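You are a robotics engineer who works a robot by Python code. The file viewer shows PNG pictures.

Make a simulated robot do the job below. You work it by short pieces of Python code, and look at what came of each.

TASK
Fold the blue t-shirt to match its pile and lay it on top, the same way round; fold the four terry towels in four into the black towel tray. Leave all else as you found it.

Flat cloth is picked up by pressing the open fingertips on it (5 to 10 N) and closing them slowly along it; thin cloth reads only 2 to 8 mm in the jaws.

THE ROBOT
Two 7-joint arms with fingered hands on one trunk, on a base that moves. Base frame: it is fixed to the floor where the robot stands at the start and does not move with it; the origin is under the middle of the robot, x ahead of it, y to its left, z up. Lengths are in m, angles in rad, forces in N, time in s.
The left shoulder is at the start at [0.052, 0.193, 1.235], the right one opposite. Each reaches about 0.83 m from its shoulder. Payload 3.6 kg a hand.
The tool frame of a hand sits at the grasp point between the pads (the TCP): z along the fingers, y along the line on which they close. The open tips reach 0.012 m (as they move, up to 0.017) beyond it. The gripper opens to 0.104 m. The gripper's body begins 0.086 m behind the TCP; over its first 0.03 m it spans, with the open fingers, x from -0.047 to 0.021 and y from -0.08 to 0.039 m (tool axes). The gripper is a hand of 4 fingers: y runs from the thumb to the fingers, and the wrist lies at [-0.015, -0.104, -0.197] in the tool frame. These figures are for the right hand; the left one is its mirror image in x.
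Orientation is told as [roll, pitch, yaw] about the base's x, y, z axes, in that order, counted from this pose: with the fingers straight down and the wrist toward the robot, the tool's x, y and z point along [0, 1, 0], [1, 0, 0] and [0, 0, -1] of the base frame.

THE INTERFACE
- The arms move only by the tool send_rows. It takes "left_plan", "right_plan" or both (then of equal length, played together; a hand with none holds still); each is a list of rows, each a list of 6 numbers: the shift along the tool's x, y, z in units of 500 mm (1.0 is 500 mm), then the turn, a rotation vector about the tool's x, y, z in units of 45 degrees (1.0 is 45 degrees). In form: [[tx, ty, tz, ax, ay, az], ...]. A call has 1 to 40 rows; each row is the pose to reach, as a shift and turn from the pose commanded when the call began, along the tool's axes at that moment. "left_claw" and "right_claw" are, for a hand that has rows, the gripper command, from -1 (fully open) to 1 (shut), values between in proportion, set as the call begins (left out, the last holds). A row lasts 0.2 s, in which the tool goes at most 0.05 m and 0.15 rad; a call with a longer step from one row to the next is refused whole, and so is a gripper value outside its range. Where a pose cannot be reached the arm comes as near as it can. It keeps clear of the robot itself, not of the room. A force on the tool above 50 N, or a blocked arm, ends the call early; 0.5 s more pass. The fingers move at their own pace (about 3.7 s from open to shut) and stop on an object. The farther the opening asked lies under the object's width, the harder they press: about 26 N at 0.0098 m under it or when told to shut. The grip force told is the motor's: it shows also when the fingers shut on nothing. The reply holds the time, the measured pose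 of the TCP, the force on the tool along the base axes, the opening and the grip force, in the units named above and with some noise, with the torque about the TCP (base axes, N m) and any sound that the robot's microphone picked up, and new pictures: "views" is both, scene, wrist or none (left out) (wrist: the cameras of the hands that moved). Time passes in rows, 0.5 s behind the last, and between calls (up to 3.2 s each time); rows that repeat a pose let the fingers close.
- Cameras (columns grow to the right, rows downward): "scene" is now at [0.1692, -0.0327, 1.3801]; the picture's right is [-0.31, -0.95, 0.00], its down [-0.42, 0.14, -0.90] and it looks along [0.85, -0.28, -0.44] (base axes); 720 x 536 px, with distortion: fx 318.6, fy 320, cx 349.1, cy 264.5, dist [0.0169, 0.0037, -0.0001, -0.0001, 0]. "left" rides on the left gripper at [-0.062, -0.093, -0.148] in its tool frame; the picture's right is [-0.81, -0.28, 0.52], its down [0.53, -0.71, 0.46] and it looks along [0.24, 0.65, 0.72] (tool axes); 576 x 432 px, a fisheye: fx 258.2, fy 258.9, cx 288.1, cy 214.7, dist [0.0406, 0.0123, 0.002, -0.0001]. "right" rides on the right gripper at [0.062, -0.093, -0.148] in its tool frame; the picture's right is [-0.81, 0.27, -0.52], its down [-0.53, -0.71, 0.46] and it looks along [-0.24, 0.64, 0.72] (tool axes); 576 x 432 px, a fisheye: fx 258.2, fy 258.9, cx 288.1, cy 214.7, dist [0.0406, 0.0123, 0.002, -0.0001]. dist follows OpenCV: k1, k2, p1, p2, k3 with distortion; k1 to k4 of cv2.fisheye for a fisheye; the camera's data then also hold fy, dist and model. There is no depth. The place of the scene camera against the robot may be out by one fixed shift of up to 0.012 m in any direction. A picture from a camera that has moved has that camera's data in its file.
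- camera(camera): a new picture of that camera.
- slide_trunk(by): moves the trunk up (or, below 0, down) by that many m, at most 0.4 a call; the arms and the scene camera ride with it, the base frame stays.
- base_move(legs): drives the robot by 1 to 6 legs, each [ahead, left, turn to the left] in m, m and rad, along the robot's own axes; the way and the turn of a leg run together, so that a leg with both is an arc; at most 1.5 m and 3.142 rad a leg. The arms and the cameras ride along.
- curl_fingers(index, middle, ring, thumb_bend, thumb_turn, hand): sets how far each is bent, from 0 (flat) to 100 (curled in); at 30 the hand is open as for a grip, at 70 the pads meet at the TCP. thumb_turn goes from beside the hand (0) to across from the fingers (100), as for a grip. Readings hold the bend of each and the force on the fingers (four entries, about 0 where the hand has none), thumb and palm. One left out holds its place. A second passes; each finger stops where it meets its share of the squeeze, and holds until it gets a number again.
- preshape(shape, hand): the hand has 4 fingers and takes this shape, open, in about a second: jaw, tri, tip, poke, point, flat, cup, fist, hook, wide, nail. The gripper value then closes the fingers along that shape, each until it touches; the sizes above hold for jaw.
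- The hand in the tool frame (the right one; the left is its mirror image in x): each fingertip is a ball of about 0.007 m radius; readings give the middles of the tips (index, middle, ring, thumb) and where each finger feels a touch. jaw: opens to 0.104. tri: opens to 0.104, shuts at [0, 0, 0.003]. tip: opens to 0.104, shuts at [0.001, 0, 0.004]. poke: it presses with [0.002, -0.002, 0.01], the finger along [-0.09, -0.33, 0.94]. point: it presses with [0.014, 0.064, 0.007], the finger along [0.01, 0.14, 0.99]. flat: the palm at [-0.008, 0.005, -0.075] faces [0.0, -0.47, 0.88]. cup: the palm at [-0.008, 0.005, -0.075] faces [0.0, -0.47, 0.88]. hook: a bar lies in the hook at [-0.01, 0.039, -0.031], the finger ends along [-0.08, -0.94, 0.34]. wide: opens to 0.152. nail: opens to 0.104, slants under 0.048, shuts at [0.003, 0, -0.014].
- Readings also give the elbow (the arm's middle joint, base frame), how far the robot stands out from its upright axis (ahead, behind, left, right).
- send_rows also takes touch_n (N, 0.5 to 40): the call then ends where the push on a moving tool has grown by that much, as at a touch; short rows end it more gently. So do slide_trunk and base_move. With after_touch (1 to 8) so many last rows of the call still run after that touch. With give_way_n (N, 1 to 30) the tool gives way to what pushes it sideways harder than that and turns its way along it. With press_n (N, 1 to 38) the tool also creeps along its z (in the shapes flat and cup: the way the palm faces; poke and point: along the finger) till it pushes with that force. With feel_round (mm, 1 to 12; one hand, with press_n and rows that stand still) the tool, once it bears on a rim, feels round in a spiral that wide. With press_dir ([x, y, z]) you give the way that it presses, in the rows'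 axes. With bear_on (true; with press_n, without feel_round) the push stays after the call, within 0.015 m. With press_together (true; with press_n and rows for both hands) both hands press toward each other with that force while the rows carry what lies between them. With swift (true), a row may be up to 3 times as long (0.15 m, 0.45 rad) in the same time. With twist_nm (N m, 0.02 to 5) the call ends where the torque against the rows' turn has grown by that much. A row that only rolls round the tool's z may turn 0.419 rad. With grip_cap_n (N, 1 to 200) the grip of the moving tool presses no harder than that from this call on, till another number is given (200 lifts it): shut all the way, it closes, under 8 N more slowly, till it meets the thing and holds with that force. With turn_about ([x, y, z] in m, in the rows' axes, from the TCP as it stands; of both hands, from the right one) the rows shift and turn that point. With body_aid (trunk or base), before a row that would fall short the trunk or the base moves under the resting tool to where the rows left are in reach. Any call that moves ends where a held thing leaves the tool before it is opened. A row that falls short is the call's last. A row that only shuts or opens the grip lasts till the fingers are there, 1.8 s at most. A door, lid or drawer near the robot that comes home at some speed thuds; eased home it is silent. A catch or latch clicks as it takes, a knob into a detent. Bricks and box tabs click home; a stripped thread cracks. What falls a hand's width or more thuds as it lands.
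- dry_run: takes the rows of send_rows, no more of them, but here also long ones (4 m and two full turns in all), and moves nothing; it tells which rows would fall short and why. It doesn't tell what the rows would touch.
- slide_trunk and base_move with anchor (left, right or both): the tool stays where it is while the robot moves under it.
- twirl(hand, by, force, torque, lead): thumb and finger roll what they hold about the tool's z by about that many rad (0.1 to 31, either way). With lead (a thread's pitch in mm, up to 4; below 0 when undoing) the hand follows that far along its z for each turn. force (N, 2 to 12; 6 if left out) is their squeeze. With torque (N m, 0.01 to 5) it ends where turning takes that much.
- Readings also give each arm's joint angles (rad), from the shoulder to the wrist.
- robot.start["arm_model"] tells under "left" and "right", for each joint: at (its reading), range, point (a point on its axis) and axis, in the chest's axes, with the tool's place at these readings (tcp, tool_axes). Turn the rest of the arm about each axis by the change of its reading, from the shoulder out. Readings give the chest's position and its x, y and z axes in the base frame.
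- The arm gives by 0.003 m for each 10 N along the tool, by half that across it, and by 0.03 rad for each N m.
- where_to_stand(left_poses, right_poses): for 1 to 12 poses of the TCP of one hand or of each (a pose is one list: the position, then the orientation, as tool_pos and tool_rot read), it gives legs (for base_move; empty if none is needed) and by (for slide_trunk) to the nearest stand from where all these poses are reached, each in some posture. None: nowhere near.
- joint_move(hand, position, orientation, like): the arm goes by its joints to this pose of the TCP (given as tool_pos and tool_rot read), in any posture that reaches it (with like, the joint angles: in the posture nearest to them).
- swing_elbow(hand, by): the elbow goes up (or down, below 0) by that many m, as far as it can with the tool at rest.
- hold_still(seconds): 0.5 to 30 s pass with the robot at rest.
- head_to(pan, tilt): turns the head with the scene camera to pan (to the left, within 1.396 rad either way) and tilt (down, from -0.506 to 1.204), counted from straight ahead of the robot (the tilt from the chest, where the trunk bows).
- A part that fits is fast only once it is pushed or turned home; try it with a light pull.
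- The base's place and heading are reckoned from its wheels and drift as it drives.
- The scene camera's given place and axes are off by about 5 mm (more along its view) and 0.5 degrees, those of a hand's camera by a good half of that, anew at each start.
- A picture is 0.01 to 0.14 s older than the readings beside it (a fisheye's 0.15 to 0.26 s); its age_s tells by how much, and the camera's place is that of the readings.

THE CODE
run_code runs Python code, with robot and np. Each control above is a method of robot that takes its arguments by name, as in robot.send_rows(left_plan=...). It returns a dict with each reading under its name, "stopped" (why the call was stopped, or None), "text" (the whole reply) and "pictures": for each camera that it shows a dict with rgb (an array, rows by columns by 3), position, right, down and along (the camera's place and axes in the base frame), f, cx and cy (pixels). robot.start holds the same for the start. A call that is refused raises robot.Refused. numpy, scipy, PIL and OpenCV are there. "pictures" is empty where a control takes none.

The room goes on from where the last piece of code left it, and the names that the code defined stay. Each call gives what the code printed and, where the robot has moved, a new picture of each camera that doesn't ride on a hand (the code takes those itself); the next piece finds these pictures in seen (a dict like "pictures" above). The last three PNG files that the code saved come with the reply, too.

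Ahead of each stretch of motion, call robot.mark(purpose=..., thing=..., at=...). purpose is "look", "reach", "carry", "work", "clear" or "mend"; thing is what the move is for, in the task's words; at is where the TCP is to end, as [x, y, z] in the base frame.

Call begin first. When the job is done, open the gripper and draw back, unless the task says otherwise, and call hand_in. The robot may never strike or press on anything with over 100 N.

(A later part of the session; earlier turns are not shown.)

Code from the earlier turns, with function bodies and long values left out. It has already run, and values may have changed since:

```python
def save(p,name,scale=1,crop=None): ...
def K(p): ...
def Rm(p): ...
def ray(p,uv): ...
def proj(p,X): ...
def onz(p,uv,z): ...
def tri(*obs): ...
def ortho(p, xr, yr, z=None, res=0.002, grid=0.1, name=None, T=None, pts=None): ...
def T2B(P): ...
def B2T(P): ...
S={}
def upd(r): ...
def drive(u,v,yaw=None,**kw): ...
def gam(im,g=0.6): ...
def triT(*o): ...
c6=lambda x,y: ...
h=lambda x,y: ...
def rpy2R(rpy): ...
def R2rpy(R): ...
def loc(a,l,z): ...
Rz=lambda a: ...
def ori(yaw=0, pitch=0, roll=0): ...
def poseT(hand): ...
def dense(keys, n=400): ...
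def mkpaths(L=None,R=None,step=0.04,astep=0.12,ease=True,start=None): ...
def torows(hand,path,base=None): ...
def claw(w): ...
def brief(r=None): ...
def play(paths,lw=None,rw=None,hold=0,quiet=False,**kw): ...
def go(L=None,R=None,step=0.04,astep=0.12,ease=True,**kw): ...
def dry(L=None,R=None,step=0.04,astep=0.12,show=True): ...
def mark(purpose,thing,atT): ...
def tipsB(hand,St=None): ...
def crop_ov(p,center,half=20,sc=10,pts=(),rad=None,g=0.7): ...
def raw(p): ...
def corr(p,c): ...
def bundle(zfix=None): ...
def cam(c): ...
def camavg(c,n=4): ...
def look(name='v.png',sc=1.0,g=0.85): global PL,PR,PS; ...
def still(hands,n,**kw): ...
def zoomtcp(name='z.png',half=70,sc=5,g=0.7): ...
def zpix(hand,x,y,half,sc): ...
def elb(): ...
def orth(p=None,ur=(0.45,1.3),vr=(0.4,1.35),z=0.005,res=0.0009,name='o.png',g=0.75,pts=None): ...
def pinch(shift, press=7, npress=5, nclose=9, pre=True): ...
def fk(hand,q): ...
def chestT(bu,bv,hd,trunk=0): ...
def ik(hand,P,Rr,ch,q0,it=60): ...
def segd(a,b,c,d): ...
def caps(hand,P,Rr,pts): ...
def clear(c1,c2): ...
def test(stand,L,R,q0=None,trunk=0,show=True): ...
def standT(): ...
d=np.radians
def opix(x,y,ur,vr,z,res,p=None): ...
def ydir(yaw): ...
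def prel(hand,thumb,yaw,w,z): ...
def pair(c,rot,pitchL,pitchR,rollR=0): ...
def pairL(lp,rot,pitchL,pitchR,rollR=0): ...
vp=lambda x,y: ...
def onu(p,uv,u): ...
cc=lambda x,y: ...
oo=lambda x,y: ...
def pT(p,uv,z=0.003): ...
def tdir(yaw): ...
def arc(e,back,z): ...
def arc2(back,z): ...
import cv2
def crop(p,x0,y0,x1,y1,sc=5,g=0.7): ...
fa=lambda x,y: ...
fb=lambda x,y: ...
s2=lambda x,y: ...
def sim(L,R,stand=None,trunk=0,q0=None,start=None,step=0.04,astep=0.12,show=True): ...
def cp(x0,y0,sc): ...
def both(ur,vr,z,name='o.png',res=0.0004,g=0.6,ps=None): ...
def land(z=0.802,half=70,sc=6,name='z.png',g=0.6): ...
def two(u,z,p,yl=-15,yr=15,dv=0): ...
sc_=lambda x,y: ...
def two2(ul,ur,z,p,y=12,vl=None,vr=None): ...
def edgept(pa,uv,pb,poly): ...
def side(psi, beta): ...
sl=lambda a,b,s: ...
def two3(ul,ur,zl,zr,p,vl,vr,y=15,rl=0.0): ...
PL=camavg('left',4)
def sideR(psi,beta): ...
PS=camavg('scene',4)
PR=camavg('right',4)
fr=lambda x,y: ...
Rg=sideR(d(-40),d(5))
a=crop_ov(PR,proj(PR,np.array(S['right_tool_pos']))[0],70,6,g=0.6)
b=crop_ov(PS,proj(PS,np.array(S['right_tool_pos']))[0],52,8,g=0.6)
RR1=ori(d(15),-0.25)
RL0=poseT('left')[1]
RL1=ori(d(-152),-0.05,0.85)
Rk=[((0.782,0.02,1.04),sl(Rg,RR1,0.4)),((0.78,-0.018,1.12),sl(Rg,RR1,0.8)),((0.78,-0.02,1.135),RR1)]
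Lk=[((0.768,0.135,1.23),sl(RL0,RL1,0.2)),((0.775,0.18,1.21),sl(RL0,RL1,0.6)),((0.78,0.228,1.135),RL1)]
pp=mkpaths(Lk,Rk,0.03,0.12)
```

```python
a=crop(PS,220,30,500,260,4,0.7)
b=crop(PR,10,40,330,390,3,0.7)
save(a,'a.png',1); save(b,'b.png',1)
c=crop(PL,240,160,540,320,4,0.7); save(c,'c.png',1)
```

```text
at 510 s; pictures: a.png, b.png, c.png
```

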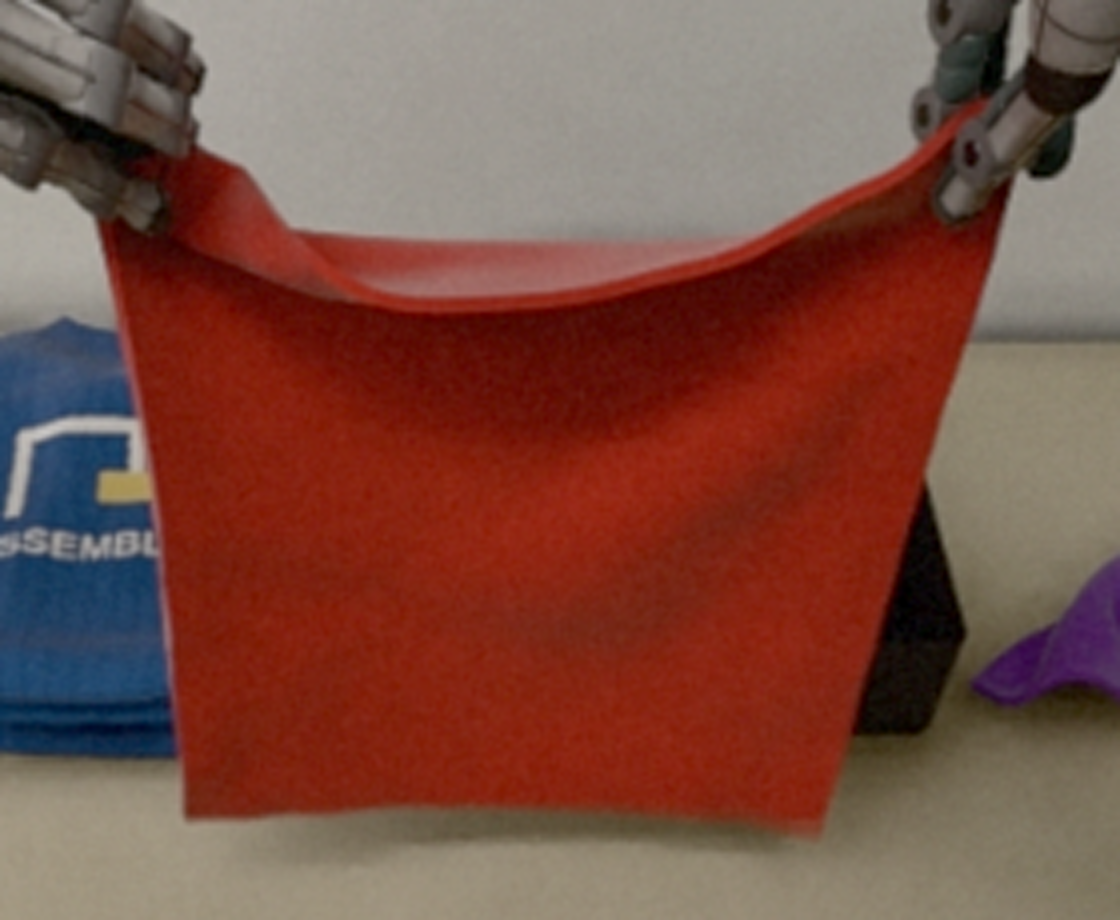

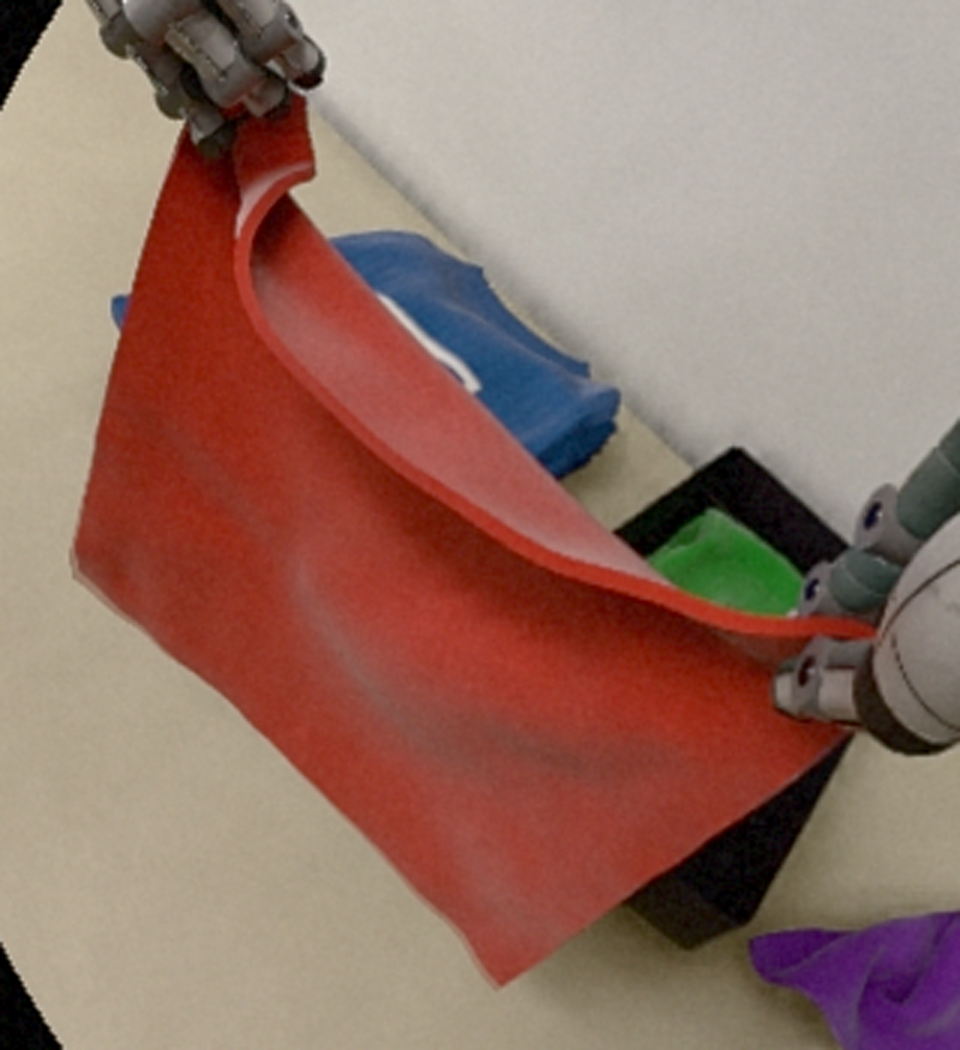

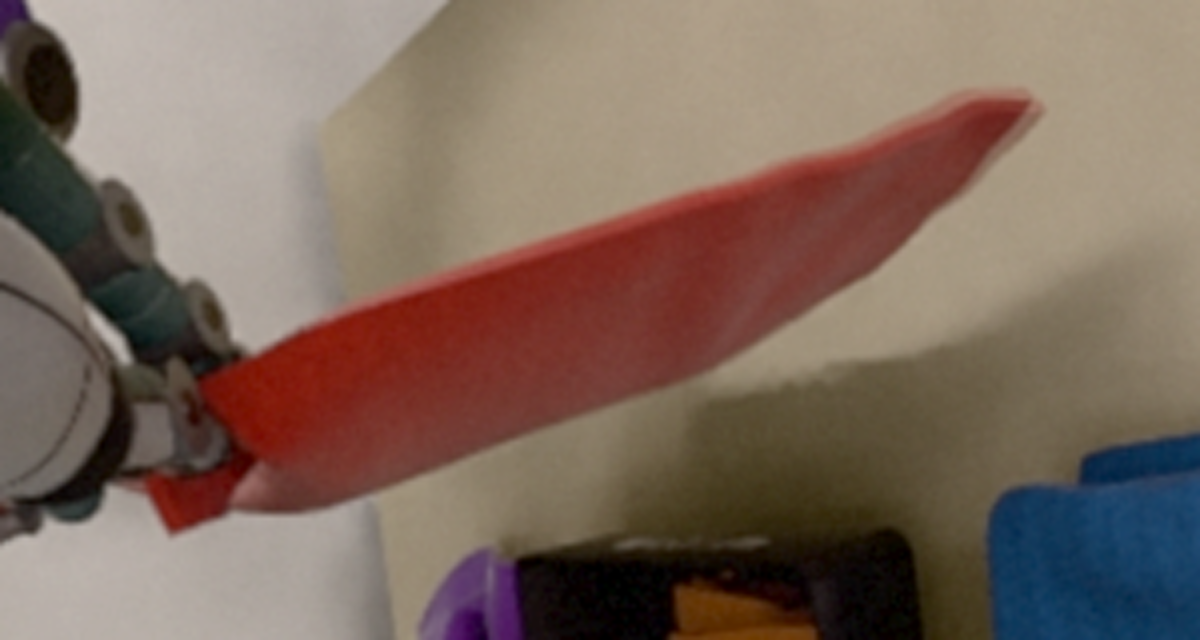

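```python
cs=cp(220,30,4); cr=cp(10,40,3); cl=cp(240,160,4)
print('C3',triT((PS,cs(186,820)),(PR,cr(74,570)),(PL,cl(1040,105))))
print('C4',triT((PS,cs(822,836)),(PR,cr(499,990))))
print('C1',triT((PS,cs(195,145)),(PR,cr(303,95))))
print('C1b',triT((PS,cs(243,168)),(PR,cr(315,172)),(PL,cl(170,533))))
print('top mid',edgept(PS,cs(500,305),PR,[cr(250,290),cr(300,370),cr(400,460),cr(550,560),cr(700,610)]))
P_,R_=poseT('left'); print(R_.round(2)); print([B2T(t).round(3) for t in tipsB('left')])
print([B2T(t).round(3) for t in tipsB('right')])
```

```text
C3 (array([0.7308, 0.2581, 0.8895]), [[0.5, -0.3], [0.8, -0.3], [0.4, -1.8]])
C4 (array([ 0.7573, -0.0301,  0.8454]), [[-0.8, -0.3], [0.5, 0.9]])
C1 (array([0.7926, 0.2129, 1.1385]), [[-1.4, -4.5], [-2.0, 4.6]])
C1b (array([0.7958, 0.1971, 1.1287]), [[1.4, -2.7], [2.5, -4.2], [7.0, -5.5]])
top mid (array([0.7572, 0.1197, 1.1047]), np.float64(0.3))
[[ 0.35 -0.88  0.32]
 [-0.57 -0.47 -0.68]
 [ 0.75  0.05 -0.66]]
[array([0.772, 0.225, 1.126]), array([0.783, 0.217, 1.143]), array([0.789, 0.211, 1.154]), array([0.782, 0.225, 1.134])]
[array([ 0.785, -0.012,  1.131]), array([ 0.784, -0.027,  1.131]), array([ 0.787, -0.046,  1.134]), array([ 0.775, -0.019,  1.13 ])]
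at 510 s; pictures: none, as the robot has not moved
```

```python
look()
a=crop(PS,220,30,500,260,4,0.7)
b=crop(PR,10,40,330,390,3,0.7)
save(a,'a.png',1); save(b,'b.png',1)
c=crop(PL,240,160,540,320,4,0.7); save(c,'c.png',1)
```

```text
at 510 s; pictures: a.png, b.png, c.png
```

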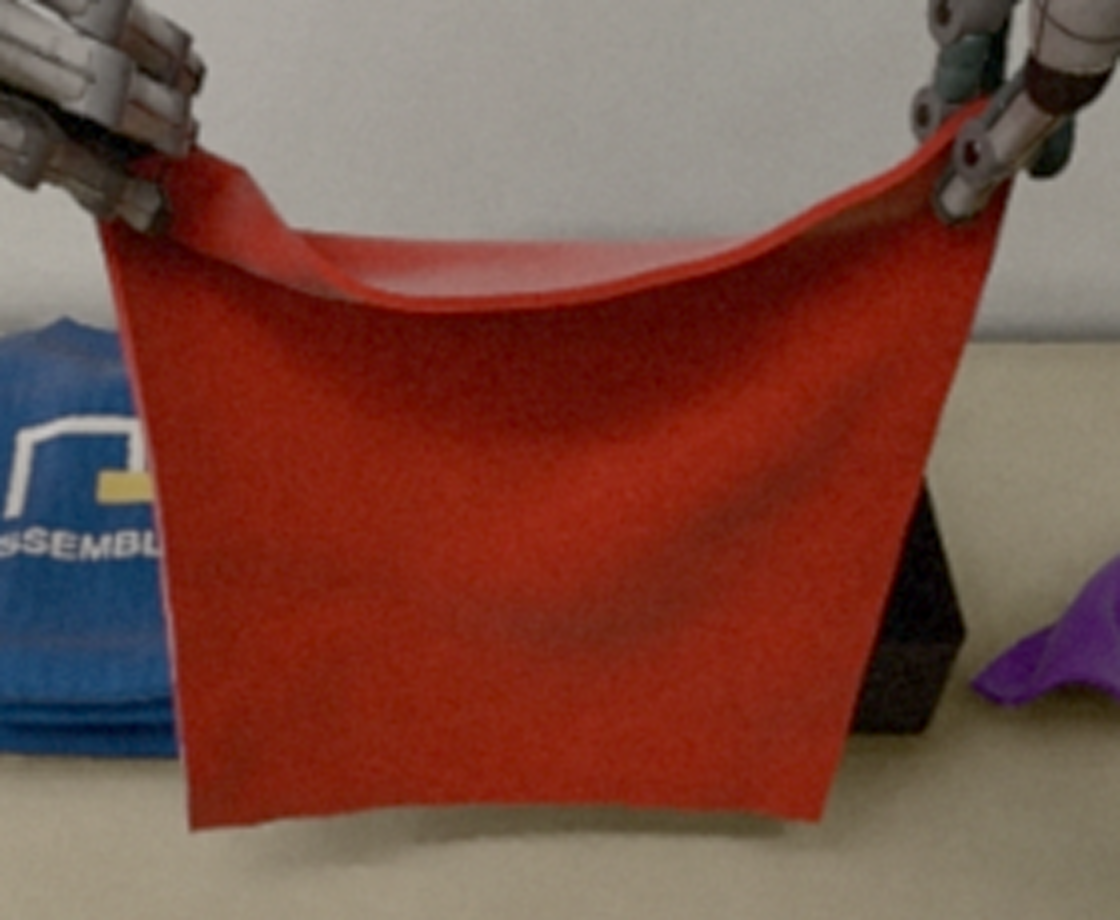

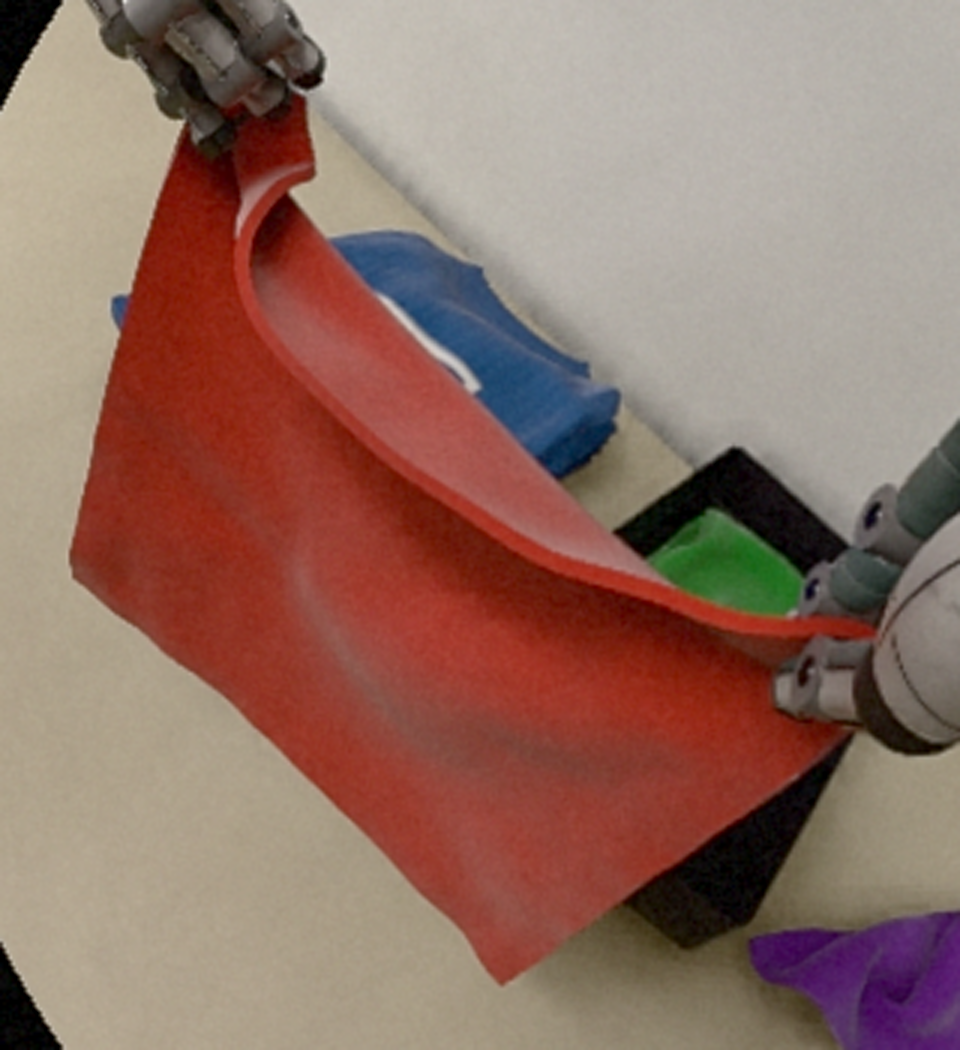

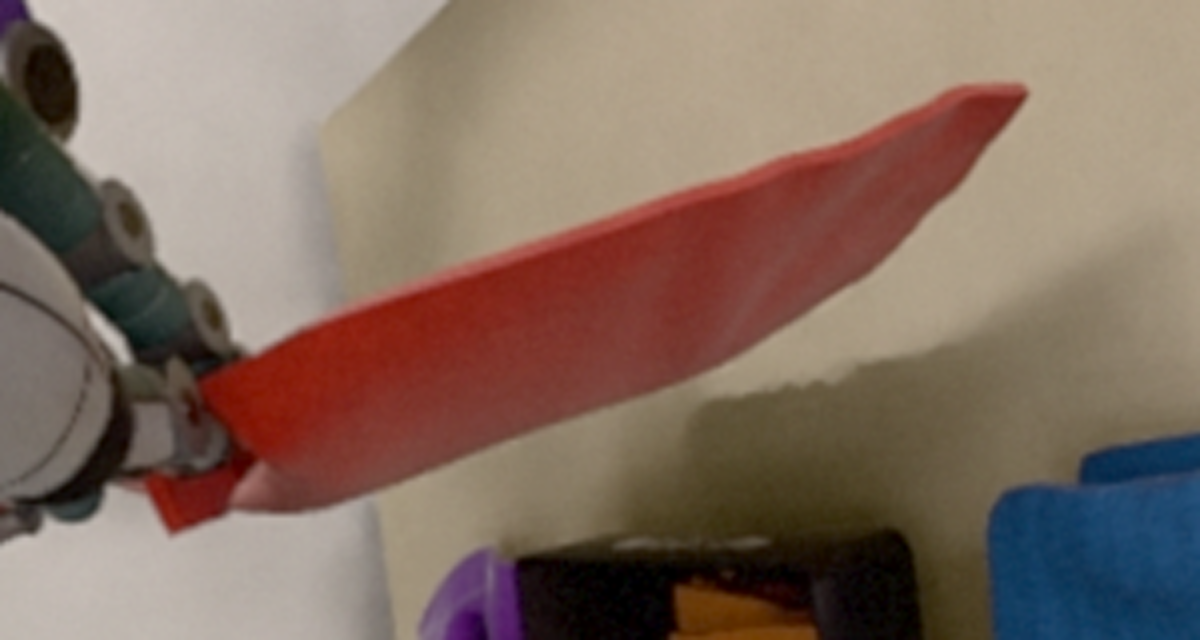

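```python
print('C3',triT((PS,cs(190,830)),(PR,cr(72,572)),(PL,cl(1028,92))))
print('C3 SR',triT((PS,cs(190,830)),(PR,cr(72,572))))
print('C4',triT((PS,cs(820,822)),(PR,cr(503,987))))
for x,y in [(350,808),(500,805),(650,806)]:
    print('bot',edgept(PS,cs(x,y),PR,[cr(72,572),cr(160,650),cr(220,692),cr(330,795),cr(460,925),cr(503,987)]))
print('C1 LR',triT((PR,cr(303,95)),(PL,cl(170,533))))
print('C1b LR',triT((PR,cr(315,175)),(PL,cl(232,508))))
print('C1b SR',triT((PS,cs(243,168)),(PR,cr(315,172))))
```

```text
C3 (array([0.727 , 0.2562, 0.89  ]), [[0.2, -1.2], [-0.2, 1.0], [0.8, -1.1]])
C3 SR (array([0.7281, 0.2584, 0.8868]), [[-0.6, -0.5], [0.0, 0.9]])
C4 (array([ 0.7577, -0.0287,  0.8547]), [[-0.1, -0.1], [0.0, 0.1]])
bot (array([0.7498, 0.1904, 0.8743]), np.float64(0.0))
bot (array([0.7674, 0.1226, 0.8557]), np.float64(0.6))
bot (array([0.7721, 0.0493, 0.8485]), np.float64(1.1))
C1 LR (array([0.7983, 0.2192, 1.14  ]), [[0.2, -0.1], [0.2, -0.2]])
C1b LR (array([0.7961, 0.1989, 1.122 ]), [[0.1, -0.0], [0.0, -0.1]])
C1b SR (array([0.7961, 0.1992, 1.1242]), [[0.4, 1.1], [0.5, -1.2]])
at 510 s; pictures: none, as the robot has not moved
```

```python
def kk(u,z,pl,pr,yl=-160,rl=0.95,vl=0.234,vr=-0.024,dzl=-0.02,dul=0.0,yr=15):
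    return ((u+dul,vl,z+dzl),ori(d(yl),pl,rl)),((u,vr,z),ori(d(yr),pr))
seq=[kk(0.81,1.135,0.25,-0.3,yl=-162),
     kk(0.798,1.09,0.25,-0.28,yl=-162),
     kk(0.753,1.066,0.25,-0.2,yl=-162),
     kk(0.68,1.0,0.2,-0.02,yl=-162),
     kk(0.604,0.915,0.1,0.18,yl=-162,rl=0.85,dzl=-0.012),
     kk(0.65,0.925,-0.05,0.25,yl=-160,rl=0.8,dzl=-0.005),
     kk(0.715,0.905,-0.2,0.35,yl=-158,rl=0.75,dzl=0),
     kk(0.752,0.868,-0.3,0.45,yl=-155,rl=0.7,dzl=0),
     kk(0.778,0.835,-0.35,0.5,yl=-155,rl=0.7,dzl=0)]
Lk=[s[0] for s in seq]; Rk=[s[1] for s in seq]
t=dry(L=Lk,R=Rk); sim(L=Lk,R=Rk)
for s in seq:
    P_,R_=np.array(s[0][0]),s[0][1]
    print((P_+R_@np.array([-0.062,-0.093,-0.148])).round(3),(P_+R_@np.array([0.015,-0.104,-0.197])).round(3))
print(robot.start['arm_model']['left'].keys() if isinstance(robot.start['arm_model']['left'],dict) else '')
print([j['range'] for j in robot.start['arm_model']['left']['joints']] if 'joints' in robot.start['arm_model']['left'] else robot.start['arm_model']['left'])
```

```text
18 rows: left hand would fall short: row 17, 18 (row 17: the arm is stretched; short by 0.028 m and 0.052 rad; the last pose is in reach with the trunk moved by -0.2 m; with body_aid the robot looks for a place from which the rows are in reach)
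sim: max err [0.044  0.0002] min clear 0.192 min elbow z [1.0481 1.0447] R elbow v min -0.30 j4 max [1.84 2.41] q end [ 1.5  0.2 -0.7  0.1  1.7 -2.  -3. ] [ 1.2  0.4 -0.9  1.2  0.8 -1.5  0.3]
[0.839 0.408 1.173] [0.829 0.4   1.264]
[0.827 0.408 1.128] [0.817 0.4   1.219]
[0.782 0.408 1.104] [0.772 0.4   1.195]
[0.712 0.409 1.033] [0.706 0.402 1.125]
[0.64  0.406 0.963] [0.646 0.393 1.054]
[0.689 0.407 0.974] [0.71  0.395 1.063]
[0.757 0.409 0.951] [0.792 0.398 1.036]
[0.792 0.41  0.91 ] [0.836 0.401 0.99 ]
[0.82  0.411 0.872] [0.868 0.403 0.95 ]
dict_keys(['at', 'range', 'point', 'axis', 'slides', 'tcp', 'tool_axes'])
{'at': [0.7676, 0.30386, 0.03997, 1.94936, 0.30596, -1.68826, 0.08116], 'range': [[-1.15192, 2.96706], [-0.40143, 2.56563], [-2.56563, 2.56563], [0.03491, 2.51327], [-2.86234, 2.86234], [-2.00713, 2.00713], [-3.00197, 3.00197]], 'point': [[0.02, 0.1246, 0.0], [0.02, 0.1926, 0.0], [0.082, 0.2206, -0.0643], [0.2474, 0.2871, -0.1938], [0.3113, 0.2887, -0.1213], [0.3927, 0.2739, 0.0563], [0.4397, 0.274, 0.0276]], 'axis': [[0.0, -1.0, 0.0], [0.7196, 0.0, 0.6943], [-0.6625, -0.2992, 0.6867], [0.2363, -0.9534, -0.1875], [-0.4156, 0.0752, -0.9064], [-0.0392, -0.9971, -0.0648], [-0.8538, -0.0003, 0.5207]], 'slides': [False, False, False, False, False, False, False], 'tcp': [0.5626, 0.2588, -0.0886], 'tool_axes': [[-0.0031, 1.0, -0.0045], [0.9296, 0.0045, 0.3685], [0.3685, -0.003, -0.9296]]}
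at 510 s; pictures: scene
```

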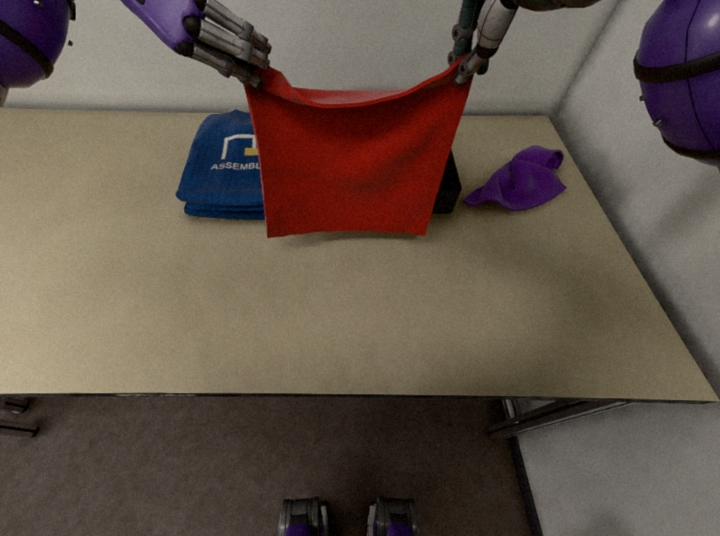

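```python
def orL(b,phi):
    z=np.array([0,-np.cos(b),-np.sin(b)]); x=np.cos(phi)*np.array([0,-np.sin(b),np.cos(b)])+np.sin(phi)*np.array([1.,0,0])
    return np.stack([x,np.cross(z,x),z],1)
def k2(u,z,RLk,pr,vl=0.234,vr=-0.024,dzl=-0.02,dul=0.0,yr=15):
    return ((u+dul,vl,z+dzl),RLk),((u,vr,z),ori(d(yr),pr))
RA=ori(d(-163),0.25,0.98)
seq1=[k2(0.808,1.13,RA,-0.3),
     k2(0.798,1.09,RA,-0.28),
     k2(0.753,1.066,RA,-0.2),
     k2(0.68,1.0,ori(d(-163),0.2,0.95),-0.02),
     k2(0.604,0.915,ori(d(-160),0.05,0.85),0.18,dzl=-0.012)]
seq2=[k2(0.65,0.925,orL(d(48),d(30)),0.25,dzl=-0.005),
     k2(0.715,0.905,orL(d(54),d(48)),0.35,dzl=0),
     k2(0.752,0.868,orL(d(58),d(60)),0.45,dzl=0),
     k2(0.778,0.835,orL(d(60),d(65)),0.5,dzl=0)]
seq=seq1+seq2
Lk=[s[0] for s in seq]; Rk=[s[1] for s in seq]
t=dry(L=Lk,R=Rk); sim(L=Lk,R=Rk)
for s in seq:
    P_,R_=np.array(s[0][0]),s[0][1]
    print((P_+R_@np.array([-0.062,-0.093,-0.148])).round(3),(P_+R_@np.array([0.015,-0.104,-0.197])).round(3))
```

```text
22 rows: left hand would fall short: row 21, 22 (row 21: the arm is stretched; short by 0.009 m and 0.017 rad; the last pose is in reach with the trunk moved by -0.1 m; with body_aid the robot looks for a place from which the rows are in reach)
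sim: max err [0.0134 0.0002] min clear 0.192 min elbow z [1.0447 1.0447] R elbow v min -0.30 j4 max [1.84 2.41] q end [ 1.4  0.3 -0.8  0.4  1.9 -1.7 -2.3] [ 1.2  0.4 -0.9  1.2  0.8 -1.5  0.3]
[0.841 0.409 1.163] [0.83  0.403 1.254]
[0.831 0.409 1.123] [0.82  0.403 1.214]
[0.786 0.409 1.099] [0.775 0.403 1.19 ]
[0.715 0.408 1.033] [0.709 0.401 1.125]
[0.637 0.408 0.959] [0.648 0.397 1.049]
[0.7   0.407 0.963] [0.748 0.395 1.04 ]
[0.731 0.41  0.96 ] [0.796 0.404 1.025]
[0.745 0.407 0.934] [0.817 0.408 0.991]
[0.761 0.404 0.908] [0.836 0.409 0.962]
at 510 s; pictures: scene
```

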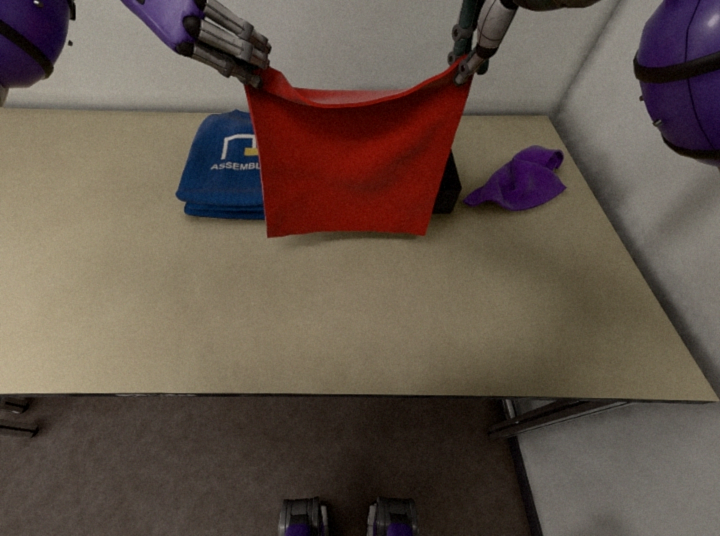

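```python
seq2=[k2(0.65,0.925,orL(d(48),d(32)),0.25,dzl=-0.005),
     k2(0.715,0.905,orL(d(55),d(55)),0.35,dzl=0),
     k2(0.752,0.868,orL(d(60),d(72)),0.45,dzl=0),
     k2(0.778,0.835,orL(d(62),d(82)),0.5,dzl=0)]
seq=seq1+seq2
Lk=[s[0] for s in seq]; Rk=[s[1] for s in seq]
t=dry(L=Lk,R=Rk); sim(L=Lk,R=Rk)
if 'every row' in t:
    mark('work','red towel',(0.808,-0.024,1.13))
    r=go(L=Lk[:1],R=Rk[:1],step=0.01,astep=0.08,hold=2)
    look(); look()
    save(crop(PS,220,30,500,260,4,0.7),'a.png',1); save(crop(PR,10,40,330,390,3,0.7),'b.png',1)
```

```text
24 rows: every row is in reach
sim: max err [0.0002 0.0002] min clear 0.192 min elbow z [1.0444 1.0447] R elbow v min -0.30 j4 max [1.83 2.41] q end [ 1.3  0.4 -0.8  0.6  2.  -1.5 -1.9] [ 1.2  0.4 -0.9  1.2  0.8 -1.5  0.3]
stopped: None | t 511.3 | []
  left T [0.8084 0.2339 1.11  ] rpy [ 0.98  0.25 -2.84] F [0.0, -0.7, 0.4] w 0.0 g 25.4 ff [0.0, 0.1, 0.0, 0.0, 0.0, 0.0]
  right T [ 0.8084 -0.024   1.1307] rpy [-0.01 -0.3   0.26] F [0.3, 0.4, -0.1] w 0.0 g 25.7 ff [0.0, 0.1, 0.0, 0.1, 0.1, 0.0]
at 513 s; pictures: scene, v.png, a.png, b.png
```

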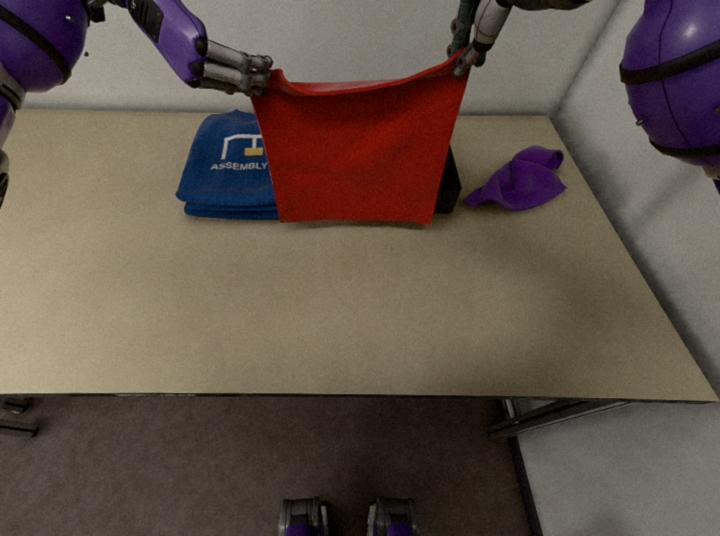

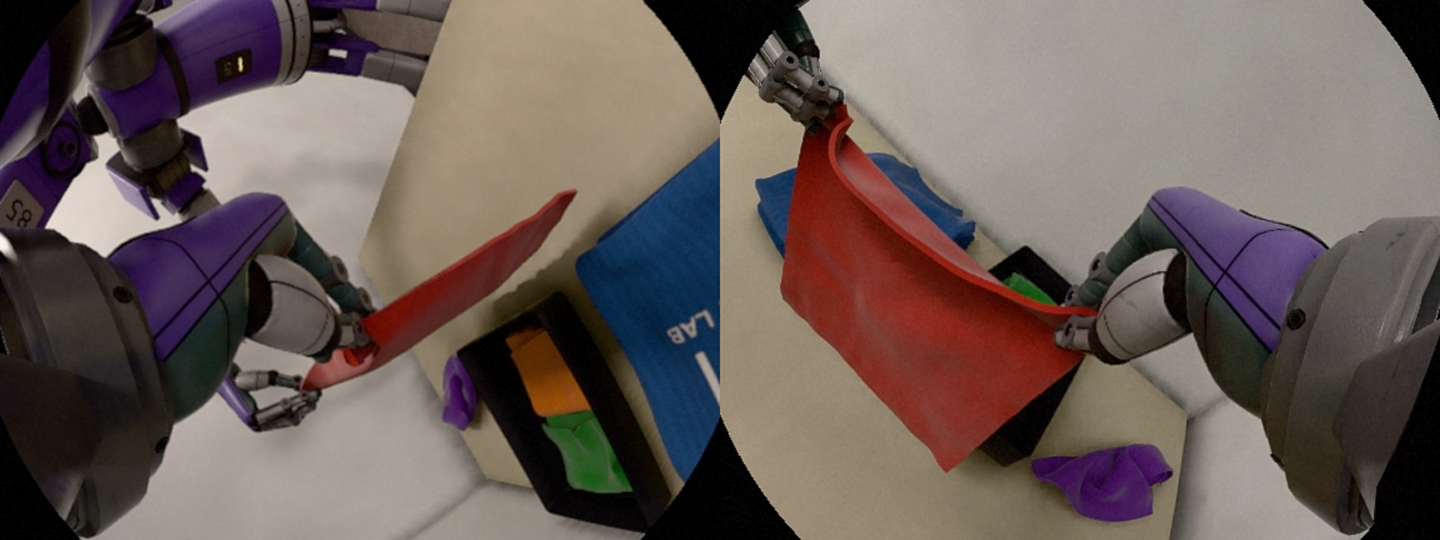

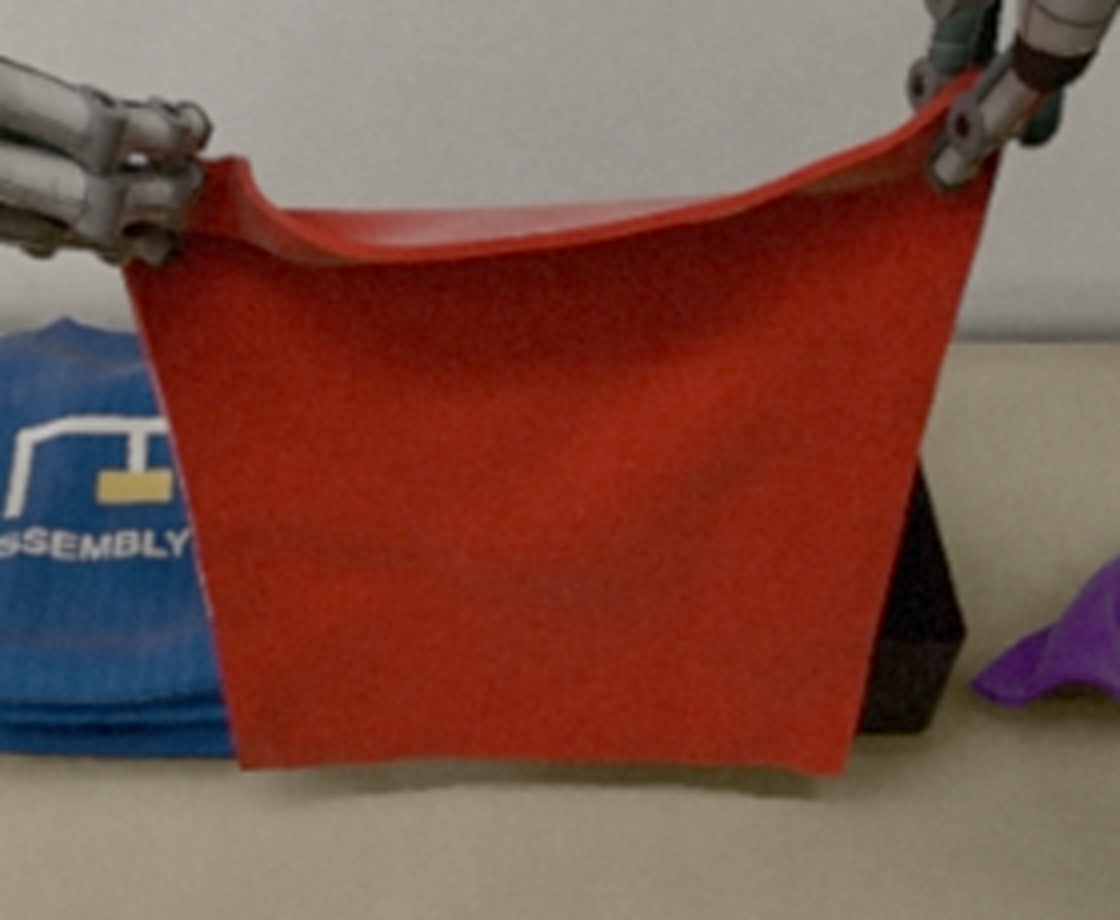

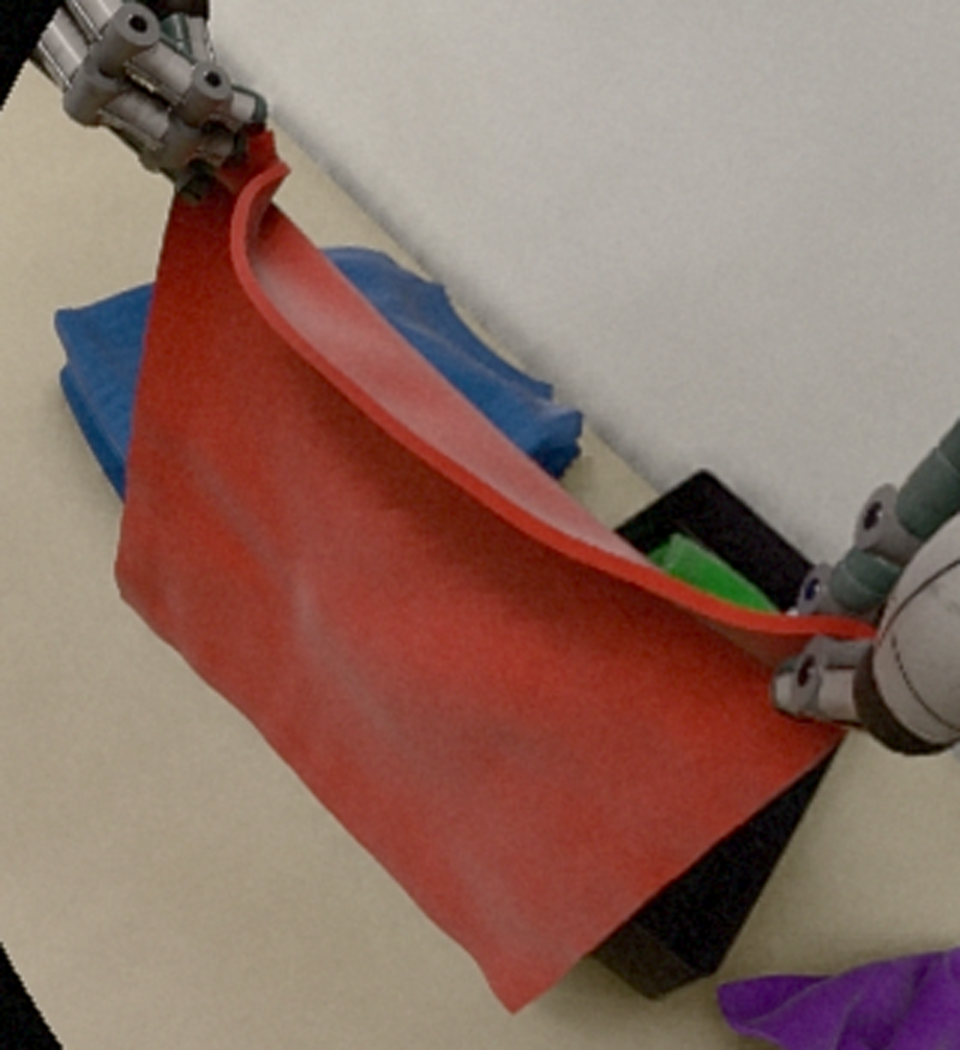

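```python
print('C3',triT((PS,cs(241,770)),(PR,cr(118,592)),(PL,vp(577,192)[1] if isinstance(vp(577,192),tuple) and len(vp(577,192))==2 and hasattr(vp(577,192)[1],'__len__') else (577/1.25,192/1.25))))
print('C4',triT((PS,cs(842,776)),(PR,cr(513,1014))))
for x,y in [(380,762),(520,761),(680,764)]:
    print('bot',edgept(PS,cs(x,y),PR,[cr(118,592),cr(190,665),cr(250,720),cr(340,825),cr(470,958),cr(513,1014)]))
```

```text
C3 (array([0.7893, 0.2468, 0.859 ]), [[0.3, -1.3], [0.5, 0.8], [0.1, -2.4]])
C4 (array([ 0.7895, -0.0439,  0.8511]), [[-0.3, -0.1], [0.2, 0.4]])
bot (array([0.8036, 0.1824, 0.8454]), np.float64(0.1))
bot (array([0.8086, 0.1122, 0.8402]), np.float64(0.7))
bot (array([0.8047, 0.0318, 0.8421]), np.float64(1.1))
at 513 s; pictures: none, as the robot has not moved
```

```python
seq1b=[k2(0.80,1.094,RA,-0.28,vl=0.233),
     k2(0.755,1.069,RA,-0.2,vl=0.233),
     k2(0.68,1.003,ori(d(-163),0.2,0.95),-0.02,vl=0.233,dzl=-0.022),
     k2(0.604,0.92,ori(d(-160),0.05,0.85),0.18,vl=0.232,dzl=-0.02)]
Lk=[s[0] for s in seq1b]; Rk=[s[1] for s in seq1b]
t=dry(L=Lk,R=Rk)
if 'every row' in t:
    mark('work','red towel',(0.604,-0.024,0.92))
    r=go(L=Lk,R=Rk,step=0.018,astep=0.08)
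    look()
    save(crop(PS,200,170,520,400,4,0.7),'a.png',1)
```

```text
9 rows: every row is in reach
stopped: None | t 516.8 | []
  left T [0.605  0.2318 0.9   ] rpy [ 0.86  0.06 -2.8 ] F [0.0, -0.4, 0.3] w 0.0 g 26.2 ff [0.0, 0.0, 0.0, 0.0, 0.0, 0.0]
  right T [ 0.6029 -0.0237  0.9196] rpy [0.   0.18 0.26] F [0.3, 0.5, -0.1] w 0.0 g 25.9 ff [0.1, 0.0, 0.0, 0.1, 0.1, 0.0]
at 517 s; pictures: scene, v.png, a.png
```

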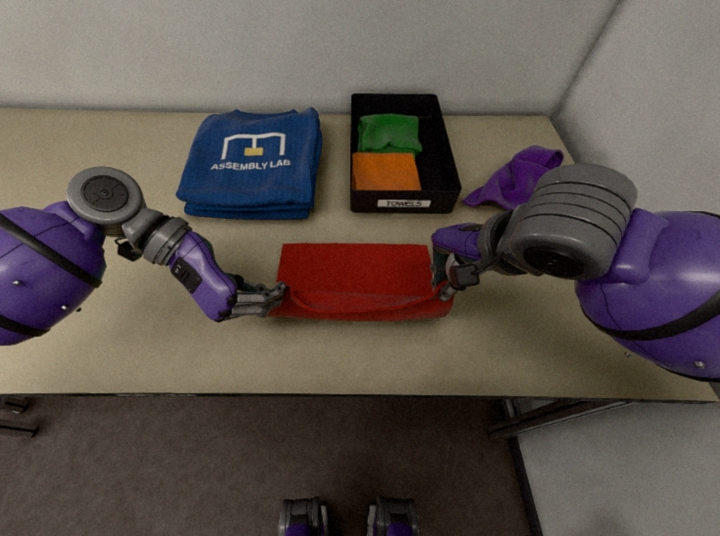

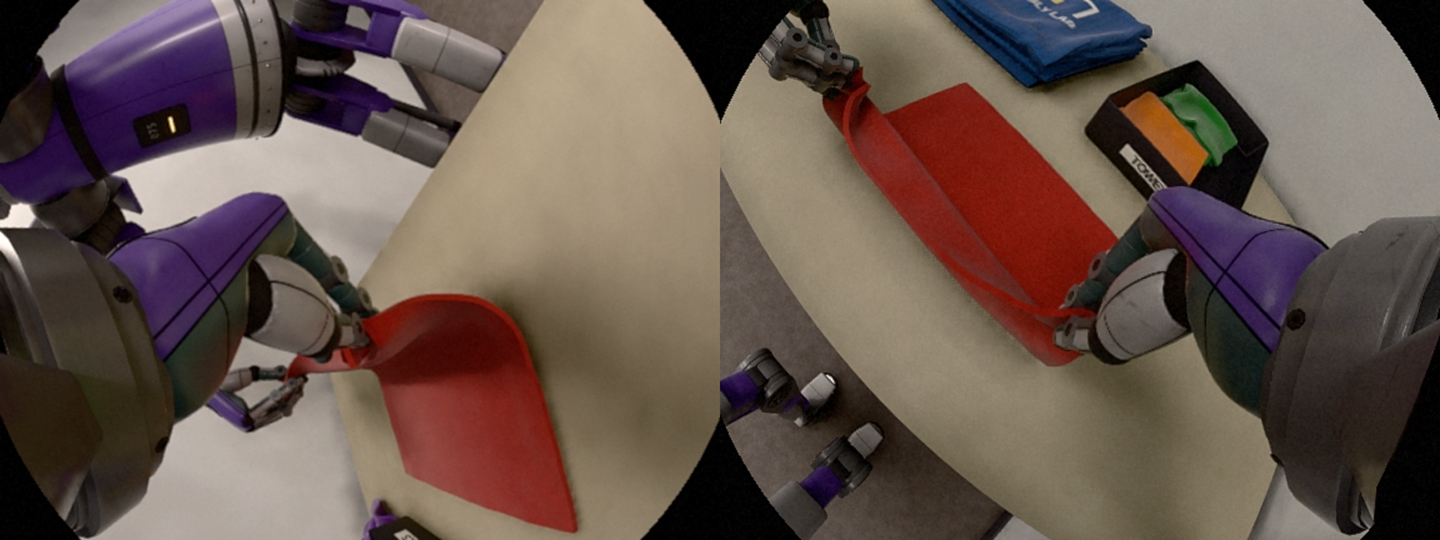

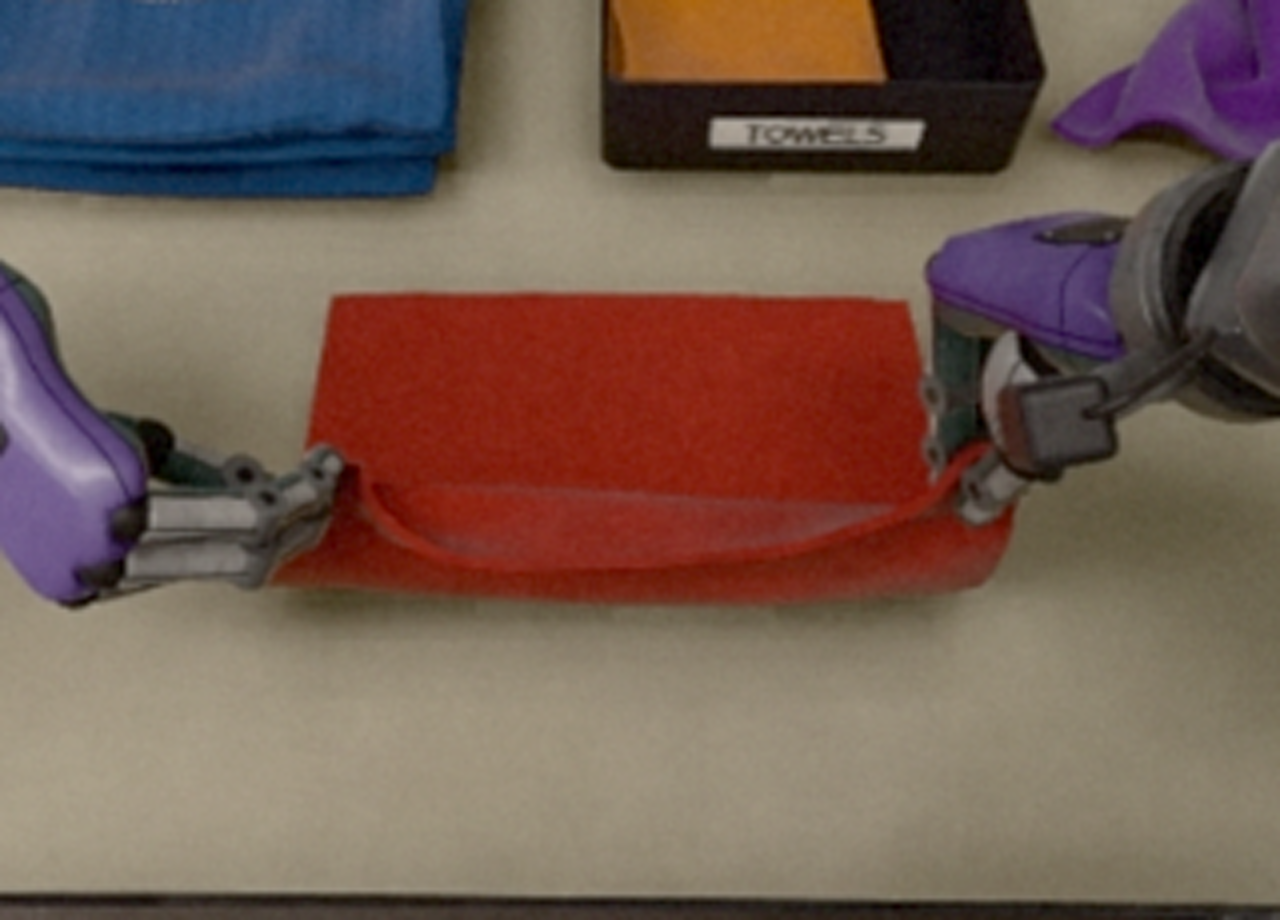

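```python
c_=cp(200,170,4)
print('C3',pT(PS,c_(331,297),0.805), triT((PS,c_(331,297)),(PR,((966-720)/1.25,83/1.25)),(PL,(577/1.25,531/1.25))))
print('C4',pT(PS,c_(906,301),0.805), triT((PS,c_(906,301)),(PL,(406/1.25,472/1.25))))
print('mid',pT(PS,c_(600,293),0.805))
print('left edge',pT(PS,c_(308,440),0.805),'right edge',pT(PS,c_(928,480),0.805))
```

```text
C3 [0.1579 0.0418 1.604 ] (array([0.7744, 0.2484, 0.8041]), [[1.0, 0.6], [-0.3, -0.9], [0.7, 0.9]])
C4 [0.1594 0.2013 1.604 ] (array([ 0.7702, -0.0432,  0.8069]), [[0.1, 0.4], [-0.1, 0.4]])
mid [0.1565 0.1165 1.604 ]
left edge [0.2041 0.0412 1.604 ] right edge [0.216  0.1991 1.604 ]
at 517 s; pictures: none, as the robot has not moved
```

```python
seq2=[k2(0.632,0.918,orL(d(46),d(30)),0.25,dzl=-0.014,vl=0.232),
     k2(0.682,0.90,orL(d(54),d(54)),0.35,dzl=-0.008,vl=0.231,dul=0.003),
     k2(0.716,0.867,orL(d(60),d(72)),0.45,dzl=-0.003,vl=0.231,dul=0.006),
     k2(0.742,0.835,orL(d(62),d(82)),0.52,dzl=0,vl=0.231,dul=0.008)]
Lk=[s[0] for s in seq2]; Rk=[s[1] for s in seq2]
t=dry(L=Lk,R=Rk)
if 'every row' in t:
    mark('work','red towel',(0.742,-0.024,0.835))
    r=go(L=Lk,R=Rk,step=0.016,astep=0.1)
    look()
    save(crop(PS,200,170,520,400,4,0.7),'a.png',1)
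```

```text
13 rows: every row is in reach
stopped: None | t 520.6 | []
  left T [0.7492 0.2309 0.8339] rpy [ 0.07 -0.48 -1.72] F [0.5, -0.3, 0.0] w 0.0 g 25.6 ff [0.0, 0.0, 0.0, 0.1, 0.1, 0.0]
  right T [ 0.7426 -0.0231  0.8357] rpy [0.   0.52 0.26] F [-0.1, 0.8, 0.2] w 0.0 g 25.7 ff [0.1, 0.0, 0.1, 0.0, 0.0, 0.0]
at 521 s; pictures: scene, v.png, a.png
```

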